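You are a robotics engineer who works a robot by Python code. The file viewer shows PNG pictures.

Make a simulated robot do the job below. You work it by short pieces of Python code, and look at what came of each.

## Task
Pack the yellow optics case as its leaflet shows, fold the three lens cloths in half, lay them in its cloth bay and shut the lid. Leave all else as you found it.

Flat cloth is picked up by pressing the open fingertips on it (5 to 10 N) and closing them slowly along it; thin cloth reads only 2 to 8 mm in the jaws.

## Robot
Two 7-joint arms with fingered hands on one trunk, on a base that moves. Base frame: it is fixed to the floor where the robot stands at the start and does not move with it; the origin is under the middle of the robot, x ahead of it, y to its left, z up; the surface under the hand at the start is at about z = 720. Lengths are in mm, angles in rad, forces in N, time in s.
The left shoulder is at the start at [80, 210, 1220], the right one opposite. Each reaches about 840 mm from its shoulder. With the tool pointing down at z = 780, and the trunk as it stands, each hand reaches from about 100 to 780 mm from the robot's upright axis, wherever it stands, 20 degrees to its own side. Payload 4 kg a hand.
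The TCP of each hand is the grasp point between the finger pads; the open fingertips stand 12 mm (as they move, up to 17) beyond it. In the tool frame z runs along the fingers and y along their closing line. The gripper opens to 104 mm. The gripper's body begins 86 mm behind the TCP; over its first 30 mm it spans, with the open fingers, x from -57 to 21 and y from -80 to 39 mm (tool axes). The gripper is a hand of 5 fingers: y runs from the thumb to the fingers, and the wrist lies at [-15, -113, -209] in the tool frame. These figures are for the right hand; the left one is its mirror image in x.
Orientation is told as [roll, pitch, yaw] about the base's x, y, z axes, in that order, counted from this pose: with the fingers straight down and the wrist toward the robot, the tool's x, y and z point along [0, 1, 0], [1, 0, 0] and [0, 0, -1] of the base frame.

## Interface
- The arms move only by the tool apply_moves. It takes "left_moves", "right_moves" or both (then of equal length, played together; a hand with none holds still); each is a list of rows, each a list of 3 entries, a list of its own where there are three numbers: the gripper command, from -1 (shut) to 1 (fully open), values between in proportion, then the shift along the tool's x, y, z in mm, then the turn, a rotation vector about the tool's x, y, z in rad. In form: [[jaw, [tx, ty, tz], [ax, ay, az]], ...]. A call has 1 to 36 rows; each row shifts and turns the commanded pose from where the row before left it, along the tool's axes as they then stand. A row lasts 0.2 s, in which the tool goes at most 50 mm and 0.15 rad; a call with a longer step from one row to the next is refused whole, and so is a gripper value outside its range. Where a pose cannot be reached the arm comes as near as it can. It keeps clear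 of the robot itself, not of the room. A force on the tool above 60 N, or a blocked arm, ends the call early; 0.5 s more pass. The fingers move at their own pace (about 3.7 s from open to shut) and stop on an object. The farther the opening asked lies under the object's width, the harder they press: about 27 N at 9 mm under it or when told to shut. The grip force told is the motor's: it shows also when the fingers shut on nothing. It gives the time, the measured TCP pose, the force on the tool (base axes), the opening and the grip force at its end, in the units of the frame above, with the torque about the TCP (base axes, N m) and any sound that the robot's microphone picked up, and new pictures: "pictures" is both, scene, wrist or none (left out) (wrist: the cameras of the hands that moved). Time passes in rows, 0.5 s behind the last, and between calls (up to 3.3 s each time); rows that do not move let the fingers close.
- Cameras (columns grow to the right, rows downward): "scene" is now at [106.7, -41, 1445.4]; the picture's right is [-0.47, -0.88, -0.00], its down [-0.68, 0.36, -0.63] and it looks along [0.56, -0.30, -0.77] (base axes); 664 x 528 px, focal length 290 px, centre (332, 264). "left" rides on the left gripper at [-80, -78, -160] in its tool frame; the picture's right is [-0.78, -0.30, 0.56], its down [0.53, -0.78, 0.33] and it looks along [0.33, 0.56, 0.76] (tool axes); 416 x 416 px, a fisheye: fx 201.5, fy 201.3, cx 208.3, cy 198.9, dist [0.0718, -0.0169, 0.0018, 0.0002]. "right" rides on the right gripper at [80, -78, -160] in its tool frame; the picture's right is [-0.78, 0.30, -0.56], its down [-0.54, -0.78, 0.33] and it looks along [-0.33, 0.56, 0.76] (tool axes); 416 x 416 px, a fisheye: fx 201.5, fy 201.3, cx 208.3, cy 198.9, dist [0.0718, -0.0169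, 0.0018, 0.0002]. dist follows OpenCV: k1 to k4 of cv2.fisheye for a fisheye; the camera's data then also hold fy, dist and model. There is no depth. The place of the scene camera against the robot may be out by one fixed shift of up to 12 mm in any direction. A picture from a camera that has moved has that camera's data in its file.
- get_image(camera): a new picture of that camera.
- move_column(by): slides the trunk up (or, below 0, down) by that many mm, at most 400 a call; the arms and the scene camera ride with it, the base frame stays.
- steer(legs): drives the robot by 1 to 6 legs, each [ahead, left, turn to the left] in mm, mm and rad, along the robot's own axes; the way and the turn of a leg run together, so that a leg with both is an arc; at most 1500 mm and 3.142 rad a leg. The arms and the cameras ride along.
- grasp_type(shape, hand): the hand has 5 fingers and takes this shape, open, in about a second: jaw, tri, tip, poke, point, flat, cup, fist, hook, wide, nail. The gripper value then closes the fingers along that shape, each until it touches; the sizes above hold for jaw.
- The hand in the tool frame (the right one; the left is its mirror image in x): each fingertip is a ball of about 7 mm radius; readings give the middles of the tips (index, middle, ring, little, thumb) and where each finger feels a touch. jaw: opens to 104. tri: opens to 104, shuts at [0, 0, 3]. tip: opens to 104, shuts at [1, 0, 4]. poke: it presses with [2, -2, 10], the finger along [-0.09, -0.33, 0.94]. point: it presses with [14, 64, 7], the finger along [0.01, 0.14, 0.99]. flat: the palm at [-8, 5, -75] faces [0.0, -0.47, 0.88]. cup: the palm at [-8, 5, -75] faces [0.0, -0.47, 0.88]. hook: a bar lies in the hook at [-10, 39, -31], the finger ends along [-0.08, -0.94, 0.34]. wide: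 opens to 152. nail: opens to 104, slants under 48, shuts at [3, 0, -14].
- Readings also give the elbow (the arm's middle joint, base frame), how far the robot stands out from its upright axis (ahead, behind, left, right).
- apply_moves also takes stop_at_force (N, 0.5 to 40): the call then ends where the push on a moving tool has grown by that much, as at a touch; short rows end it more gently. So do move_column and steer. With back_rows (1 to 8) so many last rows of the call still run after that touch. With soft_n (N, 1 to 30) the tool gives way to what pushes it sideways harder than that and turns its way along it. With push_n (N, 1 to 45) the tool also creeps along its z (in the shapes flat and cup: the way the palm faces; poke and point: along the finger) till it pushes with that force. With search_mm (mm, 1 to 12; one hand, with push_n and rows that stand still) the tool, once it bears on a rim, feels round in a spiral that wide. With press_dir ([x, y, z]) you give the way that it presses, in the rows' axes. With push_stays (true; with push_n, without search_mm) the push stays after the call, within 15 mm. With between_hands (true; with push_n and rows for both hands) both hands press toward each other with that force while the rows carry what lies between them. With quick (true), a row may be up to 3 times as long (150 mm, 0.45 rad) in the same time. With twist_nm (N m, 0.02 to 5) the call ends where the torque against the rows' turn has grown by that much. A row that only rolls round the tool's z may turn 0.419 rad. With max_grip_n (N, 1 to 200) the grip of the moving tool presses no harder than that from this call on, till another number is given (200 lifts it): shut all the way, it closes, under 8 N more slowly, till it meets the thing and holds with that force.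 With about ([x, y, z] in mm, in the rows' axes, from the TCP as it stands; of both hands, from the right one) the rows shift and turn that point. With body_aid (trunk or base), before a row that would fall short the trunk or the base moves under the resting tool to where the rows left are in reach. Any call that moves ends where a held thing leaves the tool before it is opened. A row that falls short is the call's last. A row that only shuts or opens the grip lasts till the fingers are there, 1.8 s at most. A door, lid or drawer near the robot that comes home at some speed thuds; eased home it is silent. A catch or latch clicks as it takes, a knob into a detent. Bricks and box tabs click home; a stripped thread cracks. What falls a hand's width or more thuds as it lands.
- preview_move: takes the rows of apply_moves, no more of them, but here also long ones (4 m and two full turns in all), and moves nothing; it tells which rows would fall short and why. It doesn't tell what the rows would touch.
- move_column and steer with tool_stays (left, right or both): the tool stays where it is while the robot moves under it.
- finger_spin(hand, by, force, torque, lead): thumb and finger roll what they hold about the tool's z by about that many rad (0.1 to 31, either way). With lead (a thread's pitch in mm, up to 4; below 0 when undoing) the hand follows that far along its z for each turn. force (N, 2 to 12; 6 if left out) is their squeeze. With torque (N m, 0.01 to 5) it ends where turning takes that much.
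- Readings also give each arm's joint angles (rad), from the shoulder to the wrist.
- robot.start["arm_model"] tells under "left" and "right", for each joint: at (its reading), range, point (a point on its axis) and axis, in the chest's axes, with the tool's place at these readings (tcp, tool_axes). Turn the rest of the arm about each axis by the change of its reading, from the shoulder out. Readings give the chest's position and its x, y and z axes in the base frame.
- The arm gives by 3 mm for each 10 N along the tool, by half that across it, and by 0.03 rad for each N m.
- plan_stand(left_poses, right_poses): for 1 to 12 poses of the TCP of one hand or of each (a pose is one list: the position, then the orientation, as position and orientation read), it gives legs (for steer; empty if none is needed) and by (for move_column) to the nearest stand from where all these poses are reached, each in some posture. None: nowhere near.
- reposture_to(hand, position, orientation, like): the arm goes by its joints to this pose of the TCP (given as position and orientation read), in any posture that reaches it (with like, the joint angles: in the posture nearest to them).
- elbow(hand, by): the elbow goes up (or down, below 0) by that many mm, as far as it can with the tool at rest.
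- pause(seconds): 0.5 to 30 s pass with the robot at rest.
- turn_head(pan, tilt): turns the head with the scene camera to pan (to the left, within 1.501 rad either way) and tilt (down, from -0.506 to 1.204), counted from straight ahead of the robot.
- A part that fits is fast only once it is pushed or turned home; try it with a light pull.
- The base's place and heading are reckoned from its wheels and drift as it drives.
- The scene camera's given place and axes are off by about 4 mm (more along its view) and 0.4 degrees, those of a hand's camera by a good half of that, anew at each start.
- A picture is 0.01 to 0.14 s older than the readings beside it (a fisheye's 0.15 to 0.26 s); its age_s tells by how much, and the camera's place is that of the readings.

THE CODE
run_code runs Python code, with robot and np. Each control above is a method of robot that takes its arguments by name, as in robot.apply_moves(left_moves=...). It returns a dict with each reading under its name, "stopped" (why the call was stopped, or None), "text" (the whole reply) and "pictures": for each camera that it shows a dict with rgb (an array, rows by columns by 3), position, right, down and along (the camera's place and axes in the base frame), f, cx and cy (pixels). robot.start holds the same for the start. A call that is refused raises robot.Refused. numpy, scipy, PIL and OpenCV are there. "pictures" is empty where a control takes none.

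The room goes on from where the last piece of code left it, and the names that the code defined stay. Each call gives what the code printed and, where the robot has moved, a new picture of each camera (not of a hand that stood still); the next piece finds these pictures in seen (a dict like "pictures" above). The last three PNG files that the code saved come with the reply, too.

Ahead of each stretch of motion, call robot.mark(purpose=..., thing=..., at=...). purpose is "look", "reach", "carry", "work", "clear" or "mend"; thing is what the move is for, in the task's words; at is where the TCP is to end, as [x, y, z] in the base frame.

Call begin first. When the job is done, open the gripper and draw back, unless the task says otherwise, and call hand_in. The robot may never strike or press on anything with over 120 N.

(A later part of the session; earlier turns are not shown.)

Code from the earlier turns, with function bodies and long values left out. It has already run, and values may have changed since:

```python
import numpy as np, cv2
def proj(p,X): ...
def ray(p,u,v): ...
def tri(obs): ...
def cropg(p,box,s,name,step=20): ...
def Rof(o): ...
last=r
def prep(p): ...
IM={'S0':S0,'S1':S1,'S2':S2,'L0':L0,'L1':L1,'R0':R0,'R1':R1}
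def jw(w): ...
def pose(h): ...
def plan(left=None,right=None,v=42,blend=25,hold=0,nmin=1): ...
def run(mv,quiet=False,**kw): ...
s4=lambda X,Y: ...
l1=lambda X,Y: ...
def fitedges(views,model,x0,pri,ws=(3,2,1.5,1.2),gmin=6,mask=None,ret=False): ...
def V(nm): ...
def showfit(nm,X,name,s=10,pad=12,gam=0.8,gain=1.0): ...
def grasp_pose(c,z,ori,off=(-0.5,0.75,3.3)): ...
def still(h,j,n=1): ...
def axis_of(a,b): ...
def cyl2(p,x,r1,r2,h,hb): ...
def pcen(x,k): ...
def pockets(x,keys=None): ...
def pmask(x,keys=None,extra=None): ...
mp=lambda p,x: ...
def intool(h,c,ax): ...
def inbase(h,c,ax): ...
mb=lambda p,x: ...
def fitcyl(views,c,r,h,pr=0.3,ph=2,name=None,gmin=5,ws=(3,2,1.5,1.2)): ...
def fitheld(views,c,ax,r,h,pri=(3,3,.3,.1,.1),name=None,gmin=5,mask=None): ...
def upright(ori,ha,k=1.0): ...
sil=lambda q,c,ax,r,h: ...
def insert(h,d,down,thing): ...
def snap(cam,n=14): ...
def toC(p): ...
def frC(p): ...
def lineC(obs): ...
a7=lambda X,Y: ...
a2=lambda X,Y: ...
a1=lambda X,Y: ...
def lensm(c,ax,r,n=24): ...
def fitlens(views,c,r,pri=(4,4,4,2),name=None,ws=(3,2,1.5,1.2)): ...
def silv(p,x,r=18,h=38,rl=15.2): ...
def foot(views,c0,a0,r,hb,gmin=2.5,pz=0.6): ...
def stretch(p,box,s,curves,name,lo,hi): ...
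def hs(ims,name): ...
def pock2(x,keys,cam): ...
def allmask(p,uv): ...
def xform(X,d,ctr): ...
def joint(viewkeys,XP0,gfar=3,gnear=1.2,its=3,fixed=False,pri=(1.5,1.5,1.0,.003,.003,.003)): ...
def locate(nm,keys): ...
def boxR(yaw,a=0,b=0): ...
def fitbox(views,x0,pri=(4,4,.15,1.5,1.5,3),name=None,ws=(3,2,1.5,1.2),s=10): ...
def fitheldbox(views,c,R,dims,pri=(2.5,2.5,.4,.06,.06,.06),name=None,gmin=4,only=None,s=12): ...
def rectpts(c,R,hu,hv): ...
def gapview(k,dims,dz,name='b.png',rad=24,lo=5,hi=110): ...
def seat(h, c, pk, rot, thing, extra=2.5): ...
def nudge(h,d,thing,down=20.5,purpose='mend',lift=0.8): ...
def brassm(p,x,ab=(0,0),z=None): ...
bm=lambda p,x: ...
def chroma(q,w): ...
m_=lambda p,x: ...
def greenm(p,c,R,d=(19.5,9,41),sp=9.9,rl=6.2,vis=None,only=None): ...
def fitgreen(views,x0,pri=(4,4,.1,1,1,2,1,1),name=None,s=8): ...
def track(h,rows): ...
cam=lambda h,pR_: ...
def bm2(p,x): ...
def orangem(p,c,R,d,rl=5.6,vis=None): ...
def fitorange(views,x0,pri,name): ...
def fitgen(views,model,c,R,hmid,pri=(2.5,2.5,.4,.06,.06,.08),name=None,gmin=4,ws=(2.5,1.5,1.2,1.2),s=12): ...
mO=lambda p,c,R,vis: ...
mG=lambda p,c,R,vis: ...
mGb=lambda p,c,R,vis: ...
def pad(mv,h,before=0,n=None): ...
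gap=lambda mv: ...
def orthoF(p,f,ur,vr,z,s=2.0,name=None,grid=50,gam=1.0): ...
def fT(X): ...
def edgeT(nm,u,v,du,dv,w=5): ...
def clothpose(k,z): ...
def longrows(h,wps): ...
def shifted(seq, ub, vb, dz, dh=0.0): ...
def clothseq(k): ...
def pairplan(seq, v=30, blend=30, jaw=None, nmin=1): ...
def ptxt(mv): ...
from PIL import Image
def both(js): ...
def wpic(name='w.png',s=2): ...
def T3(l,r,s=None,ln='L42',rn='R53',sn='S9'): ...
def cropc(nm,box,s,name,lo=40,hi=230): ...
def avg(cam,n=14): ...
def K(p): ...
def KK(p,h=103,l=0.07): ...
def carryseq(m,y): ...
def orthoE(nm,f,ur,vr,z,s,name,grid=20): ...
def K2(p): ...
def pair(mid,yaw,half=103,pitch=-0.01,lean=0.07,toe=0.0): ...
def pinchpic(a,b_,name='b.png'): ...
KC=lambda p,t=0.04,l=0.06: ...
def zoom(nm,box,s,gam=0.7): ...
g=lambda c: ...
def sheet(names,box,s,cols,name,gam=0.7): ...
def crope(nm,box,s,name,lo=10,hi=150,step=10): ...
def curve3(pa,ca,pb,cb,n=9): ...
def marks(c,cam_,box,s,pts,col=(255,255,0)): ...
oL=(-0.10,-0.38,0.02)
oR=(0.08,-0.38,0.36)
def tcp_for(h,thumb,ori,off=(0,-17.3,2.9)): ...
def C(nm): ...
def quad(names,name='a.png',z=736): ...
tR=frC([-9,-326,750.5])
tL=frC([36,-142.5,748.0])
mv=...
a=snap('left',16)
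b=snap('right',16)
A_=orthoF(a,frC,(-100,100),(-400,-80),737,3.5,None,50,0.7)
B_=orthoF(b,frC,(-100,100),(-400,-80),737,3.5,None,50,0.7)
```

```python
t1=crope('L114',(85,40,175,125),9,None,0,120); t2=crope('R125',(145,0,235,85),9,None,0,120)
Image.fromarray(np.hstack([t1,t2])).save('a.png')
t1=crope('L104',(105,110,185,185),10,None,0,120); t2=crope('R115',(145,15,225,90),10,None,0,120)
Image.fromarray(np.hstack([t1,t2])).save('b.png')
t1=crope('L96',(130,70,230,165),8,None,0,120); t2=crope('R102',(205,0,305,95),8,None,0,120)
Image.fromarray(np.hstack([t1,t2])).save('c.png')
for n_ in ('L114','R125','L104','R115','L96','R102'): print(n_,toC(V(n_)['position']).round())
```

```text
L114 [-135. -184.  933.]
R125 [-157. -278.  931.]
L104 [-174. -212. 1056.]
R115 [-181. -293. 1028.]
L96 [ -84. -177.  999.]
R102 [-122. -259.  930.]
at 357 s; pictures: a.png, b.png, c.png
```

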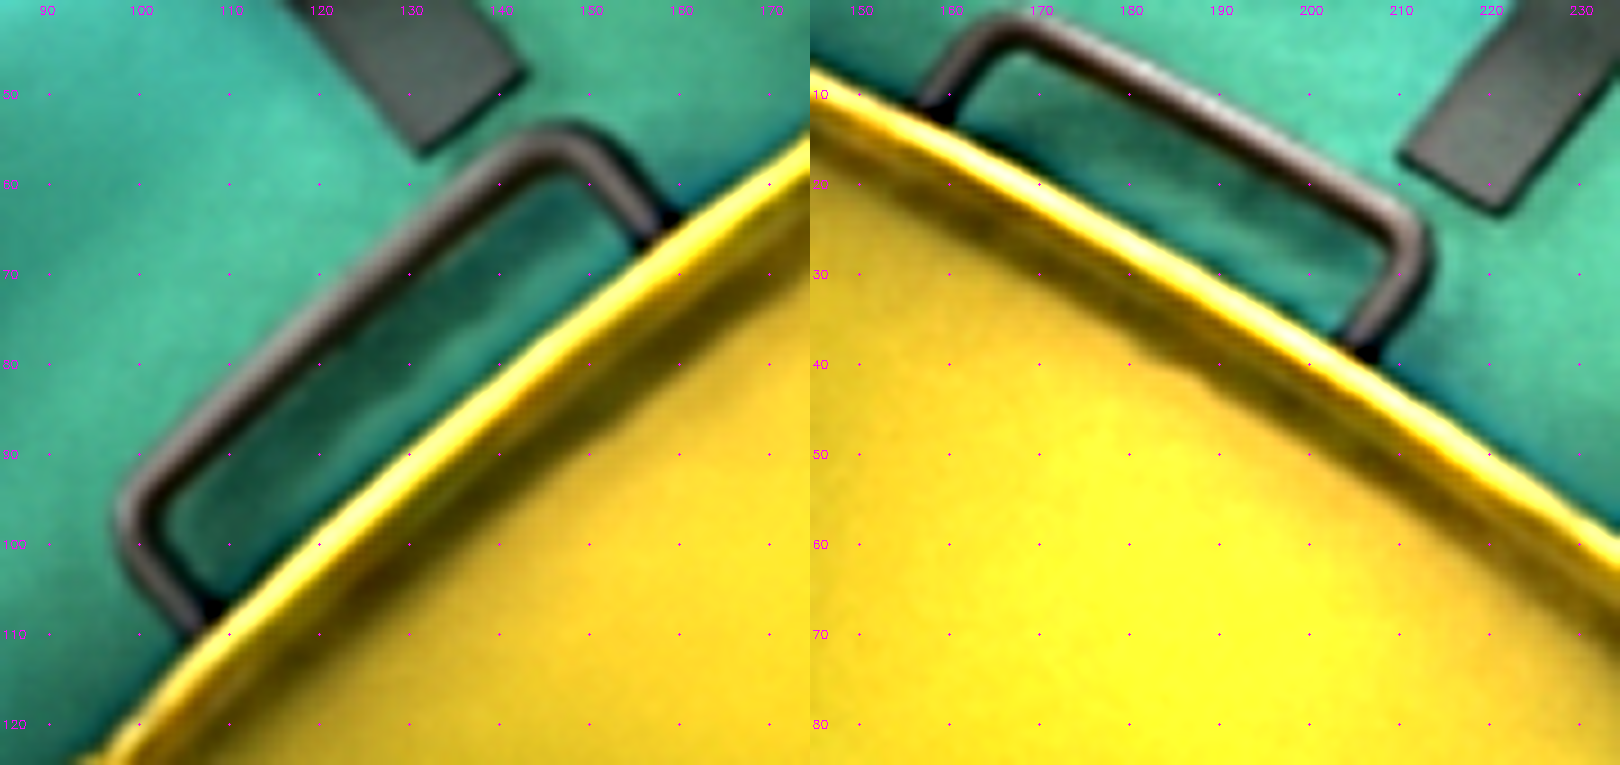

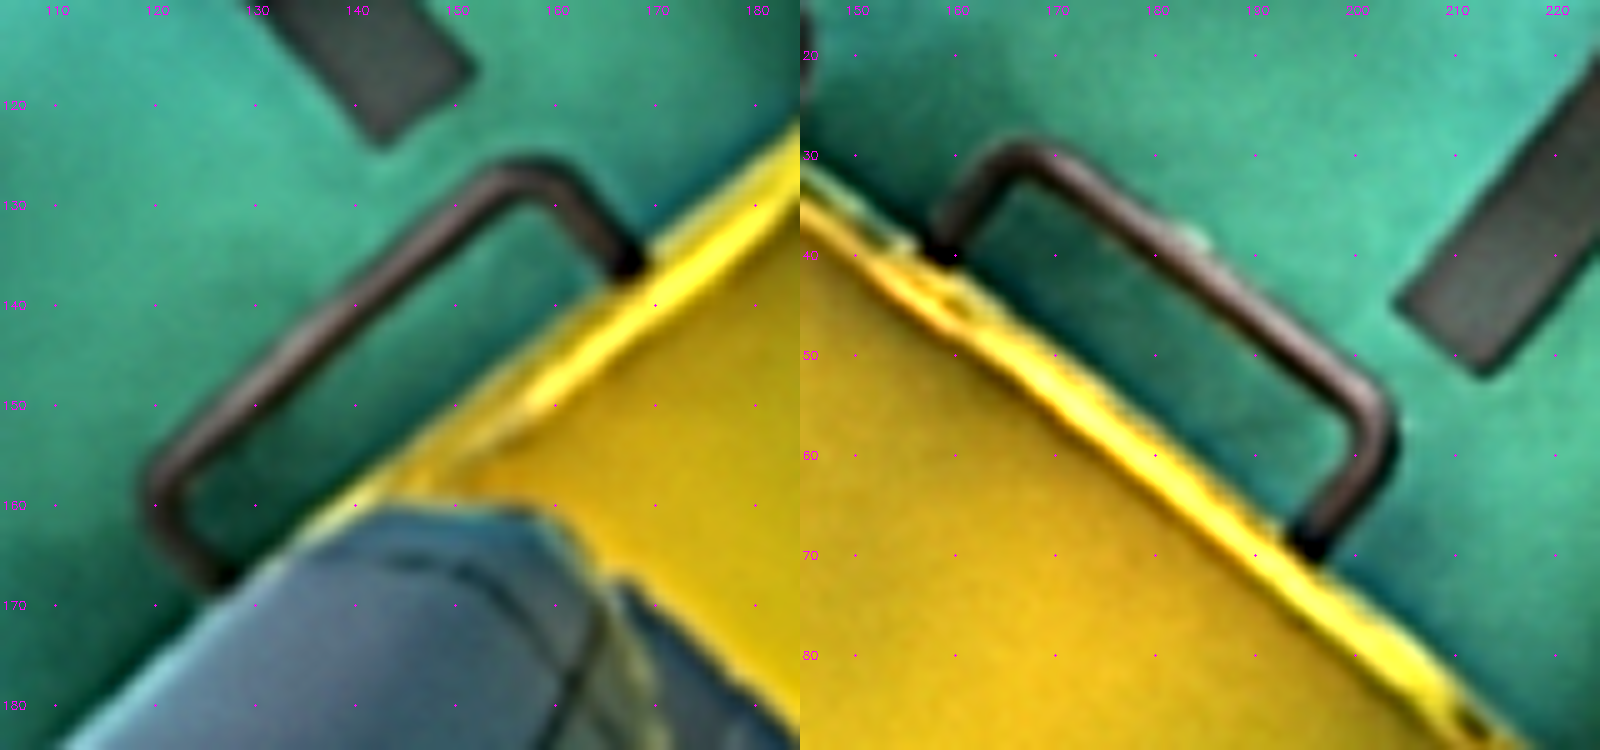

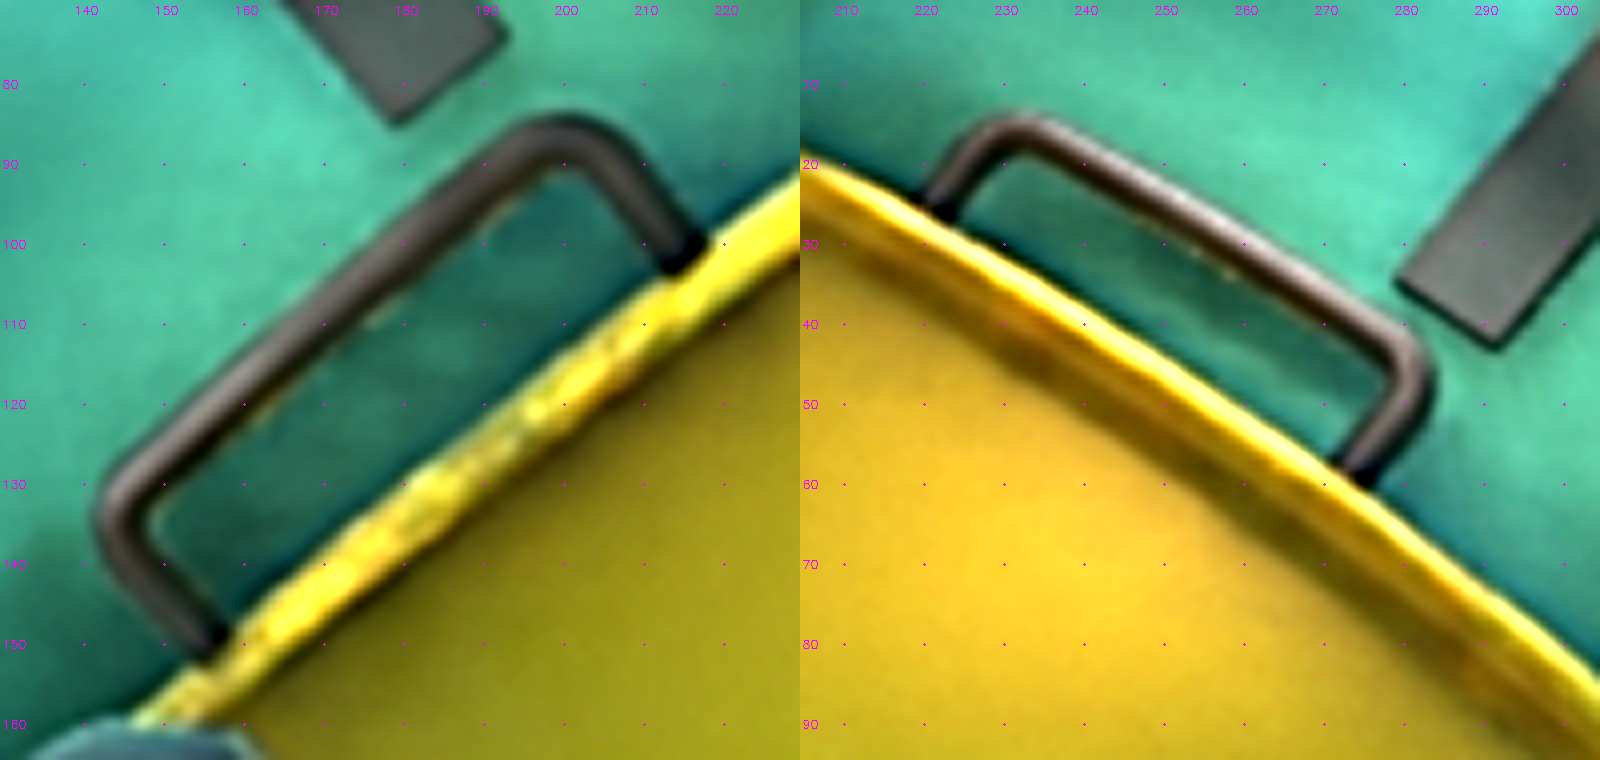

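```python
def T_(obs):
    X,e=tri([(V(n_),u_,v_) for n_,u_,v_ in obs]); return toC(X).round(1),[x.tolist() for x in e]
print('bendR',T_([('L114',147,56),('R125',211,26),('L104',157.5,127.3),('R115',201.5,56.5),('L96',200,87.5),('R102',280.5,46)]))
print('bendL',T_([('L114',100,97),('R125',166.5,3),('L104',120.5,159.5),('R115',166.5,30.5),('L96',144.5,134),('R102',231.5,16)]))
print('bar',lineC([(V(n_),u_,v_) for n_,u_,v_ in [('L114',120,73.5),('R125',189,12),('L104',139,141.3),('R115',185,42.3),('L96',171,106),('R102',257,29)]]))
print('footR',T_([('L114',158,65),('R125',205.5,38.5),('L104',167,135.5),('R115',195.5,69.3),('L96',215.3,101),('R102',274,58.5)]))
print('bracket BL',T_([('L114',131.5,57),('R125',210,17),('L104',143,124.5),('R115',203.7,45),('L96',179,85.5),('R102',279,35)]))
print('bracket BR',T_([('L114',143.3,47.5),('R125',221.5,23.5),('L104',152.5,116.7),('R115',213,52.3),('L96',193,74),('R102',291.5,43.3)]))
print('rim top silhouette (low cams)',lineC([(V(n_),u_,v_) for n_,u_,v_ in [('L114',130,86.3),('R125',180,24),('R102',250,42.5)]]))
print('rim inner edge',lineC([(V(n_),u_,v_) for n_,u_,v_ in [('L114',130,92),('R125',180,28.3),('R102',250,47.5),('L96',190,131),('L104',160,150),('R115',180,62)]]))
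for n_,u_,v_ in [('L114',130,86.3),('R125',180,24),('R102',250,42.5),('L96',185,125),('L104',155,145),('R115',180,56)]:
    p_=V(n_); d=ray(p_,u_,v_); o_=toC(p_['position']); dd=toC(p_['position']+d)-o_
    print(n_,[(uu,round(o_[2]+(uu-o_[0])/dd[0]*dd[2],1)) for uu in (100,110,120,130)])
t1=crope('L114',(285,125,335,165),14,None,0,150); t2=crope('R125',(160,175,210,215),14,None,0,150)
Image.fromarray(np.hstack([t1,t2])).save('a.png')
Image.fromarray(np.hstack([g(cropg(IM['R97'],(80,0,380,220),3,None)),g(cropg(IM['L96'],(116,0,416,220),3,None))])).save('b.png')
```

```text
bendR (array([ 121.9, -185.3,  986.3]), [[0.7, -0.2], [-1.2, 0.8], [-0.6, 0.1], [-0.2, 0.0], [0.1, -1.4], [0.4, -0.6]])
bendL (array([ 122.2, -112.1,  986. ]), [[1.3, -0.2], [-0.8, 0.0], [-0.2, -0.3], [-0.2, -0.6], [0.2, -0.3], [-0.0, -0.2]])
bar [118.21 988.66]
footR (array([ 119.2, -189.4,  968. ]), [[1.9, 0.2], [-1.8, 0.4], [0.1, -0.2], [-0.4, -1.5], [0.0, -2.6], [-0.3, 0.3]])
bracket BL (array([ 137.9, -170.4, 1000.4]), [[1.3, 0.1], [-1.1, 0.3], [-0.5, -0.1], [-0.2, -0.3], [0.0, -1.2], [0.4, -0.4]])
bracket BR (array([ 138.1, -189. , 1000.6]), [[1.3, -0.0], [-1.4, 0.5], [-0.6, -0.3], [-0.4, -0.4], [0.1, -1.2], [0.5, -0.3]])
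rim top silhouette (low cams) [120.3  969.56]
rim inner edge [103.81 962.31]
L114 [(100, np.float64(968.1)), (110, np.float64(969.6)), (120, np.float64(971.1)), (130, np.float64(972.7))]
R125 [(100, np.float64(966.3)), (110, np.float64(967.7)), (120, np.float64(969.0)), (130, np.float64(970.4))]
R102 [(100, np.float64(965.2)), (110, np.float64(966.8)), (120, np.float64(968.4)), (130, np.float64(969.9))]
L96 [(100, np.float64(969.1)), (110, np.float64(967.5)), (120, np.float64(965.8)), (130, np.float64(964.2))]
L104 [(100, np.float64(973.9)), (110, np.float64(970.9)), (120, np.float64(967.8)), (130, np.float64(964.8))]
R115 [(100, np.float64(971.2)), (110, np.float64(969.2)), (120, np.float64(967.1)), (130, np.float64(965.1))]
at 357 s; pictures: a.png, b.png
```

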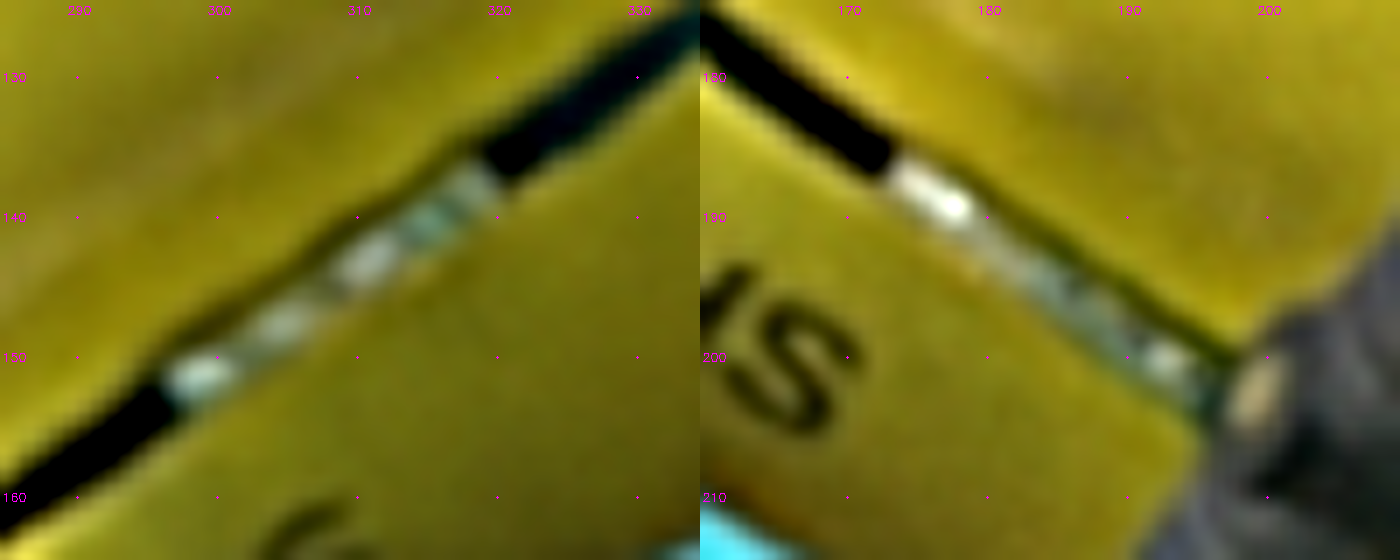

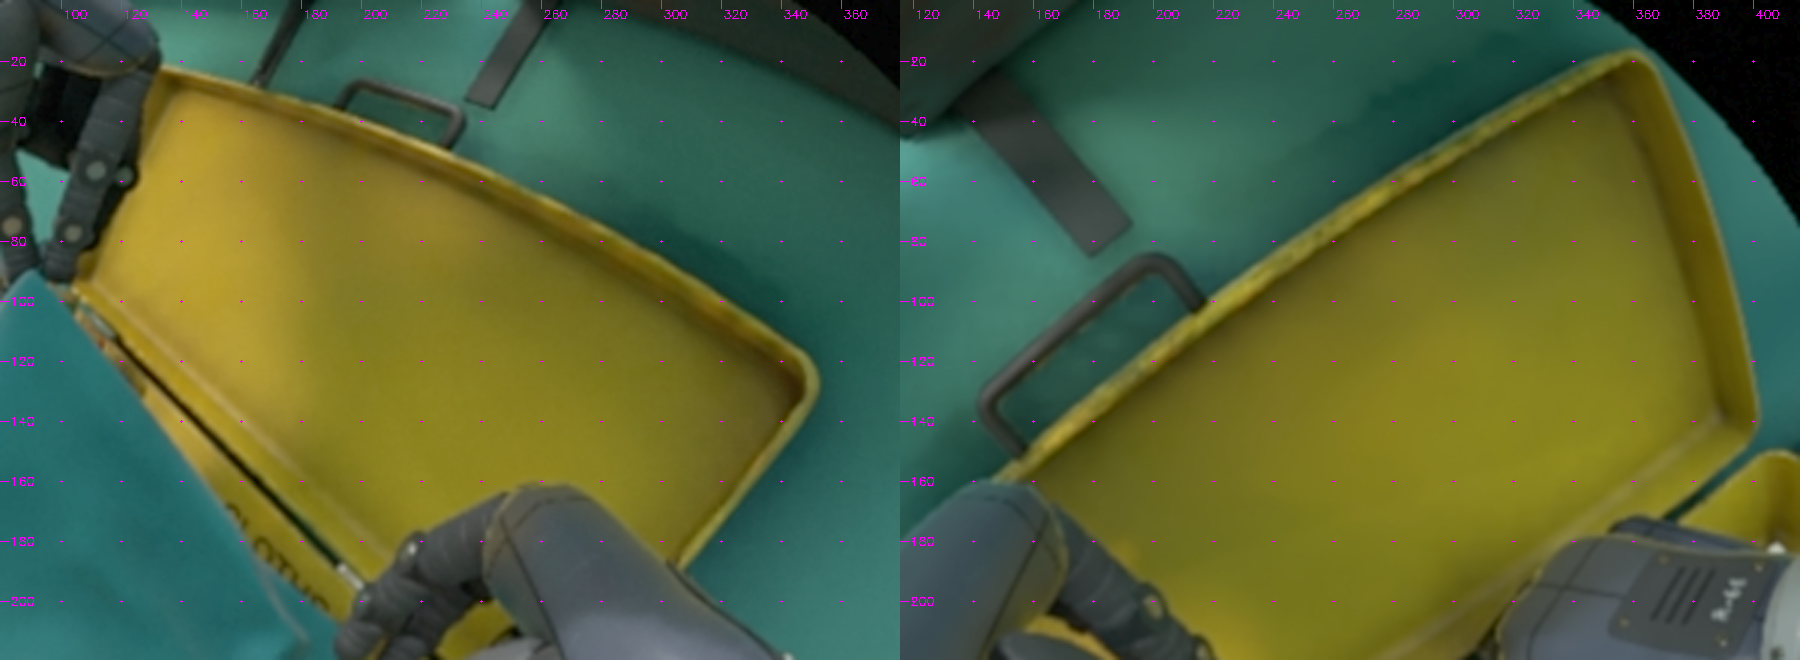

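```python
print('hinge end1',T_([('L114',296.5,152.3),('R125',173.3,186.8)]))
print('hinge end2',T_([('L114',319,137.8),('R125',196.3,202.5)]))
print('hinge end1 b',T_([('L86',298,158.8),('R96',155.5,174),('L114',296.5,152.3),('R125',173.3,186.8),('L85',312,156.5),('R95',147.5,183.5),('R100',193,191)]) if False else T_([('L86',298,158.8),('R96',155.5,174),('L114',296.5,152.3),('R125',173.3,186.8),('L85',312,156.5),('R95',147.5,183.5),('S16',367,249)]))
print('hinge end2 b',T_([('L86',320.5,144.7),('R96',183,190),('L114',319,137.8),('R125',196.3,202.5),('L85',340.5,139),('R95',172,197.5),('S16',380.5,245.5)]))
# model overlay of lid and case
def lidpts(hu,hz,ang,a,b): # a along lid from hinge, b above rim plane
    return np.array([hu-a*np.cos(ang)+b*np.sin(ang), hz+a*np.sin(ang)+b*np.cos(ang)])
ims=[]
for n_ in ('R97','L104','R125','L96'):
    p_=V(n_); c=g(cv2.resize(p_['rgb'],None,fx=2,fy=2,interpolation=cv2.INTER_CUBIC)).copy()
    for (u_,z_,col) in ((94,777,(255,0,0)),(-90,775,(255,0,255)),(104,965,(0,0,255)),(120,988.5,(255,255,255))):
        for v_ in np.arange(-380,91,20) if z_<980 else np.arange(-185,-110,12):
            uv=proj(p_,frC([u_,v_,z_]))
            if np.all(np.isfinite(uv)): cv2.circle(c,(int((uv[0]+.5)*2),int((uv[1]+.5)*2)),1,col,-1)
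    ims.append(c)
Image.fromarray(np.vstack([np.hstack(ims[:2]),np.hstack(ims[2:])])).save('a.png')
```

```text
hinge end1 (array([ 103.5, -273.1,  776.6]), [[0.1, 0.1], [0.1, -0.1]])
hinge end2 (array([ 104.4, -314.9,  775.7]), [[-0.3, -0.7], [-0.5, 0.5]])
hinge end1 b (array([  96.7, -271.3,  778.6]), [[0.3, -1.1], [-0.1, -1.0], [1.2, 1.2], [-1.7, 0.2], [1.2, -0.8], [-0.2, -0.7], [-0.1, -0.3]])
hinge end2 b (array([  96.4, -312.6,  779. ]), [[-0.2, -1.1], [-0.0, -0.4], [1.2, -0.3], [-1.7, 0.7], [-0.1, -1.1], [-0.1, 0.1], [-0.4, 0.1]])
at 357 s; pictures: a.png
```

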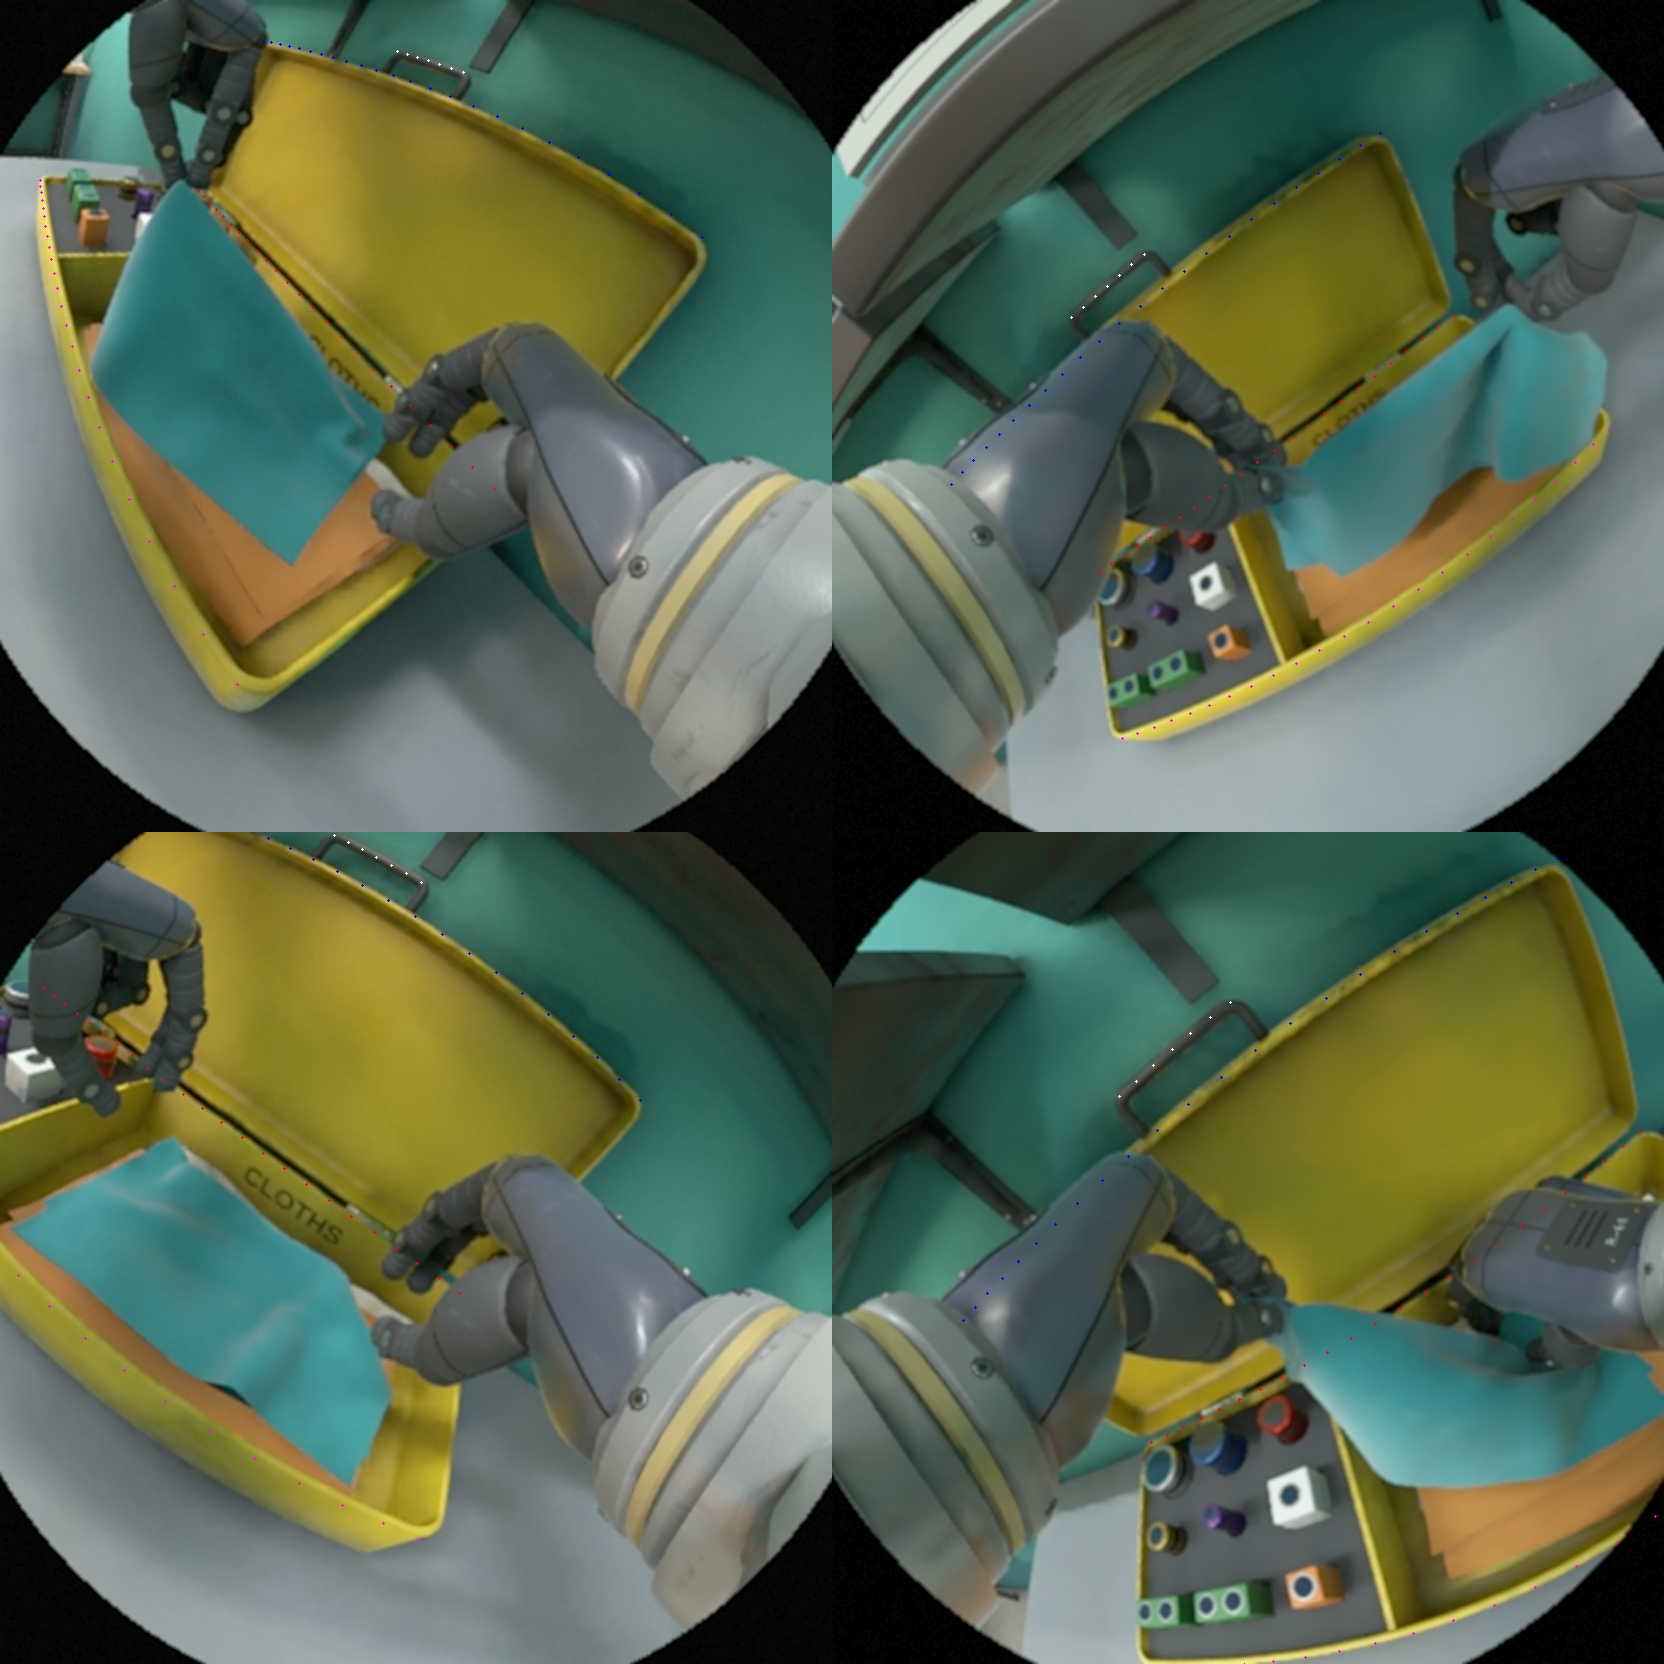

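```python
HU,HZ=96.0,778.5
BAR=np.array([120.0,-149,988.5])
PH=-1.10
mv=plan(left=[(frC([-25,-95,850]),(-0.08,-0.5,0.05),jw(30)),(frC([-185,55,890]),(-0.08,-0.75,0.0),jw(40))],
        right=[(frC([5,-270,880]),(0.04,-0.72,0.24),jw(20)),(frC([35,-185,962]),(0.0,-1.05,0.165),jw(20)),(frC([78,-149,991.5]),(0.0,PH,0.155),jw(20))],v=34,blend=30)
print(ptxt(mv),gap(mv),len(mv['left_moves']))
HULL=np.array([(x_,y_,z_) for x_ in (24,-50) for y_,z_ in ((45,-60),(42,-88),(10,-130),(-25,-170),(-70,-215),(-100,-254))])
def topz(h,rows,ulim=-100):
    out=[]
    for p_,R_ in track(h,rows):
        H=HULL*([1,1,1] if h=='right' else [-1,1,1]); X=toC(p_+H@R_.T); X=X[X[:,0]>ulim]
        out.append(round(X[:,2].max()) if len(X) else 0)
    return out
print(topz('right',mv['right_moves']),topz('left',mv['left_moves']))
print([toC(a_[0]).round().tolist() for a_ in track('left',mv['left_moves'])])
# preview the rest of the job too
def arcpt(th,v_=-149,Rr=211.4): return frC([HU-Rr*np.cos(th),v_,HZ+Rr*np.sin(th)])
th0=np.arctan2(BAR[2]-HZ,-(BAR[0]-HU)); print(np.degrees(th0))
W=[(frC([5,-270,880]),(0.04,-0.72,0.24),jw(20)),(frC([35,-185,962]),(0.0,-1.05,0.165),jw(20)),(frC([78,-149,991.5]),(0.0,PH,0.155),jw(20)),(frC(BAR),(0,PH,0.155),jw(20))]
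for th in np.linspace(th0,np.radians(4),8)[1:]: W.append((arcpt(th),(0,np.interp(th,[0.07,1.0,th0],[-0.85,-1.08,PH]),0.155),-1))
mvt=plan(right=W,v=40,blend=10); print(len(mvt['right_moves']),ptxt(mvt))
```

```text
every row is in reach 89.29308311490745 11
[958, 967, 970, 985, 998, 1012, 1027, 1043, 1056, 1065, 1069] [965, 969, 968, 969, 960, 960, 0, 0, 0, 0, 0]
[[5.0, -129.0, 820.0], [-7.0, -115.0, 832.0], [-26.0, -95.0, 848.0], [-48.0, -74.0, 856.0], [-71.0, -52.0, 861.0], [-94.0, -31.0, 867.0], [-117.0, -9.0, 873.0], [-140.0, 13.0, 879.0], [-163.0, 34.0, 884.0], [-179.0, 49.0, 888.0], [-185.0, 55.0, 890.0]]
96.519801751657
19 right hand would fall short: row 14, 15, 16, 17, 18, 19 (row 14: the arm would meet the other arm; short by 10.0 mm and 0.017 rad; another posture of the arm reaches the last pose; with body_aid the robot looks for a place from which the rows are in reach)
at 357 s; pictures: scene
```

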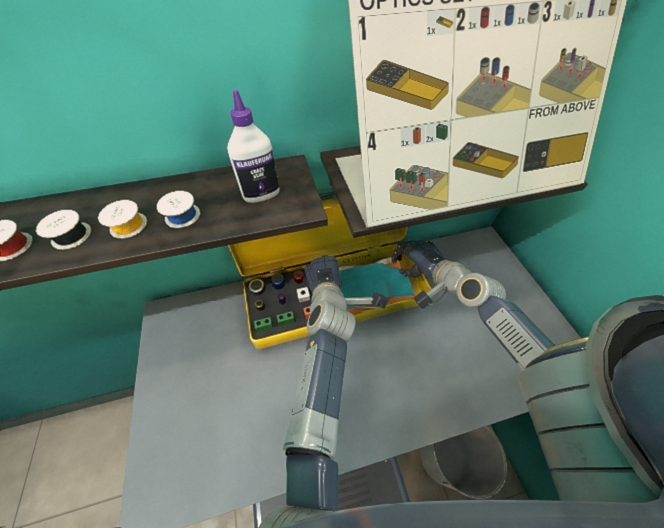

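```python
PH=-1.13
mv=plan(left=[(frC([-25,-95,850]),(-0.08,-0.5,0.05),jw(30)),(frC([-185,85,890]),(-0.08,-0.75,0.0),jw(40))],
        right=[(frC([5,-270,880]),(0.04,-0.74,0.24),jw(20)),(frC([35,-185,960]),(0.0,-1.08,0.165),jw(20)),(frC([80,-149,989]),(0.0,PH,0.155),jw(20))],v=32,blend=30)
print(ptxt(mv),gap(mv),len(mv['left_moves']),topz('right',mv['right_moves']))
robot.mark(purpose="reach",thing="lid handle of the yellow optics case",at=frC([80,-149,989]).round().tolist())
if 'every row' in ptxt(mv) and gap(mv)>70:
    r=run(mv)
    a,b=wpic(); print(a,b, toC(pose('right')[0]).round(1), last['right_joint angles'], last['right_fingertips'])
```

```text
every row is in reach 91.74985269698244 12 [957, 964, 965, 977, 989, 1001, 1013, 1028, 1042, 1053, 1061, 1065]
t 360.1 stopped: None
  left [453.3 -65.2 890.2] [-0.078, -0.745, 0.002] F [-0.4, 2.7, 0.5] w 38.2 gf 0.1 elb [-11.0, 118.0, 1064.0]
  right [ 752.4 -254.5  988.6] [-0.004, -1.131, 0.157] F [-0.3, -0.9, -1.7] w 18.3 gf 0.0 elb [241.0, -410.0, 931.0]
  >> ["left joints allow a turn about the tool's z of: [2.967, -1.396]", "right joints allow a turn about the tool's z of: [5.061, 0.0]"]
L115 R126 [  80.7 -149.4  988.6] [-0.595, -0.051, 0.36, 1.7, 1.025, 0.237, -1.037] [[8.2, 16.8, 3.9], [-8.3, 16.7, 4.3], [-24.8, -5.6, -54.3], [-37.0, -9.2, -62.3], [-0.8, -18.8, 3.6]]
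at 360 s; pictures: scene, right, left, w.png
```

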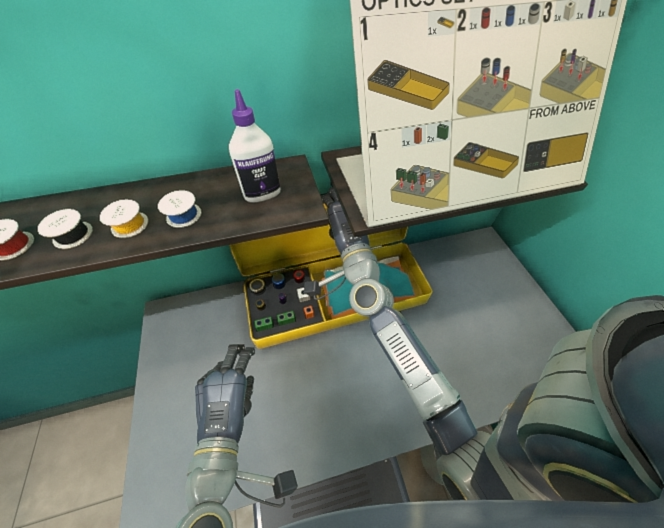

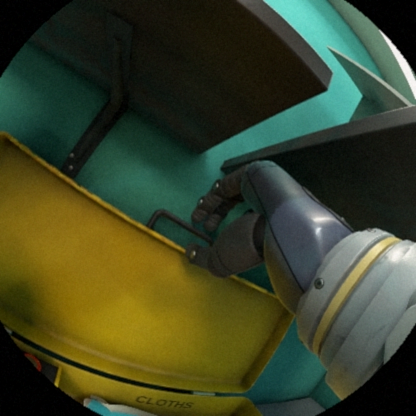

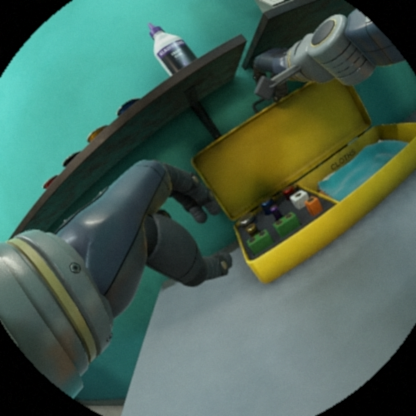

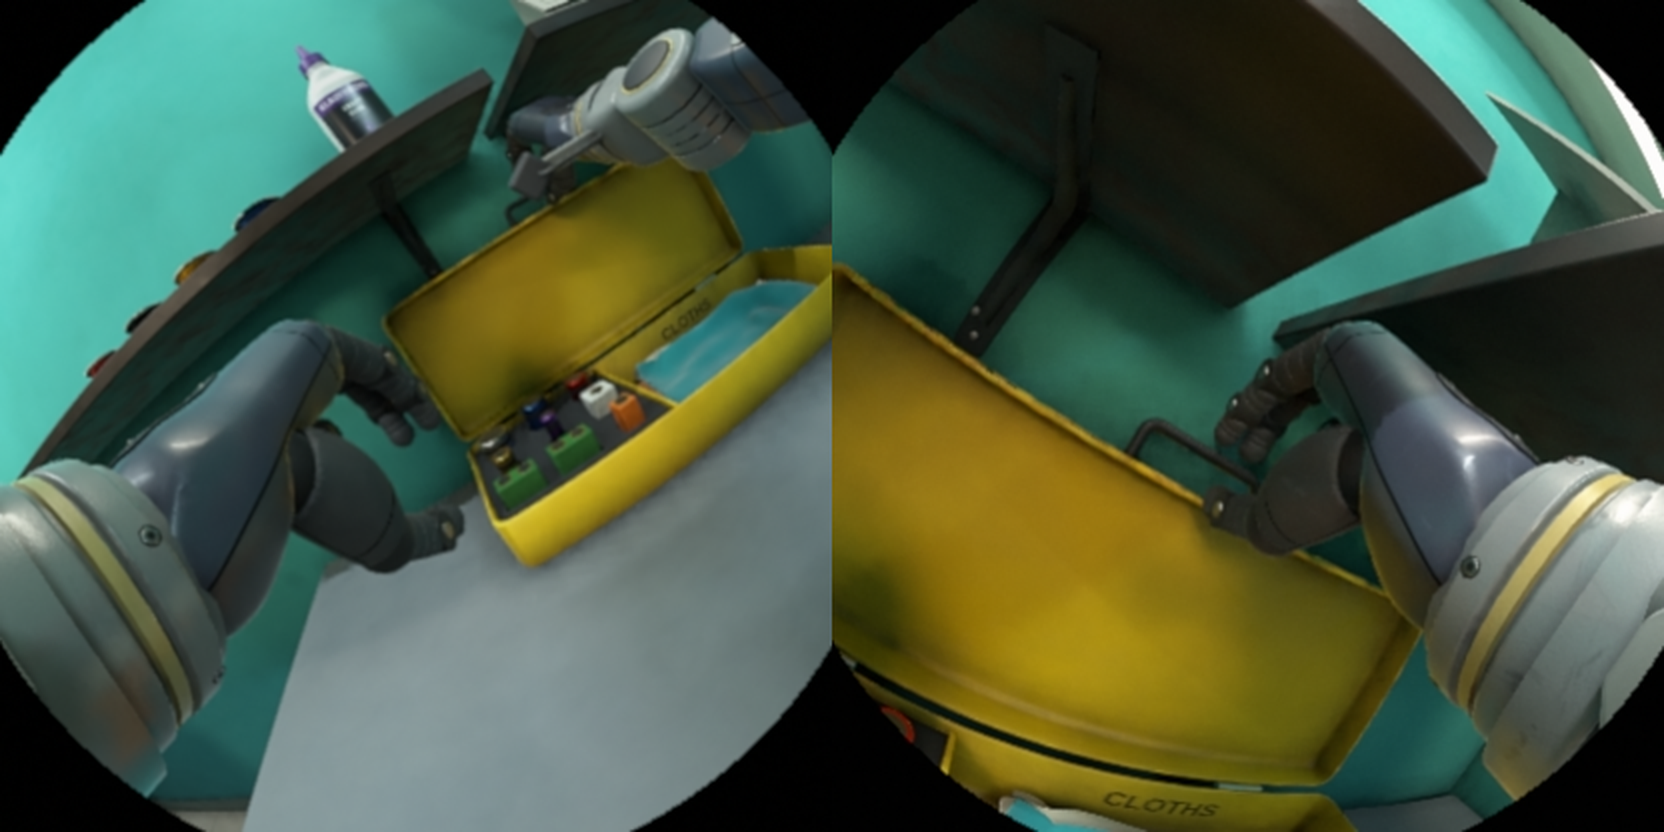

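```python
s=snap('scene',20); b=snap('right',30); a=snap('left',20); print(s,b,a)
t1=g(cv2.resize(IM[s]['rgb'][260:350,240:340],None,fx=8,fy=8,interpolation=cv2.INTER_CUBIC))
t2=cv2.resize(IM[s]['rgb'][135:180,520:570],None,fx=16,fy=16,interpolation=cv2.INTER_CUBIC)
Image.fromarray(np.hstack([t1,t2])).save('a.png')
Image.fromarray(cv2.resize(IM[s]['rgb'][0:230,350:630],None,fx=5,fy=5,interpolation=cv2.INTER_CUBIC)).save('b.png')
Rv=V(b); p,o=pose('right'); R_=Rof(o); ft=np.array(last['right_fingertips'])
bx=(135,185,245,285); c=crope(b,bx,10,None,0,110)
marks(c,Rv,bx,10,[p+R_@t for t in ft[[0,1,4]]]); marks(c,Rv,bx,10,[frC([120,v_,988.5]) for v_ in np.arange(-185,-110,9)],(255,0,0)); marks(c,Rv,bx,10,[frC([104,v_,967]) for v_ in np.arange(-185,-90,9)],(0,0,255))
Image.fromarray(c).save('c.png')
print(toC(Rv['position']).round(1),[toC(p+R_@t).round(1) for t in ft[[0,1,4]]])
```

```text
S21 R127 L116
[-99.5 -71.  985.8] [array([  91.4, -141.2, 1002.1]), array([  91.7, -157.7, 1001.9]), array([  76. , -150.2,  970.1])]
at 360 s; pictures: a.png, b.png, c.png
```

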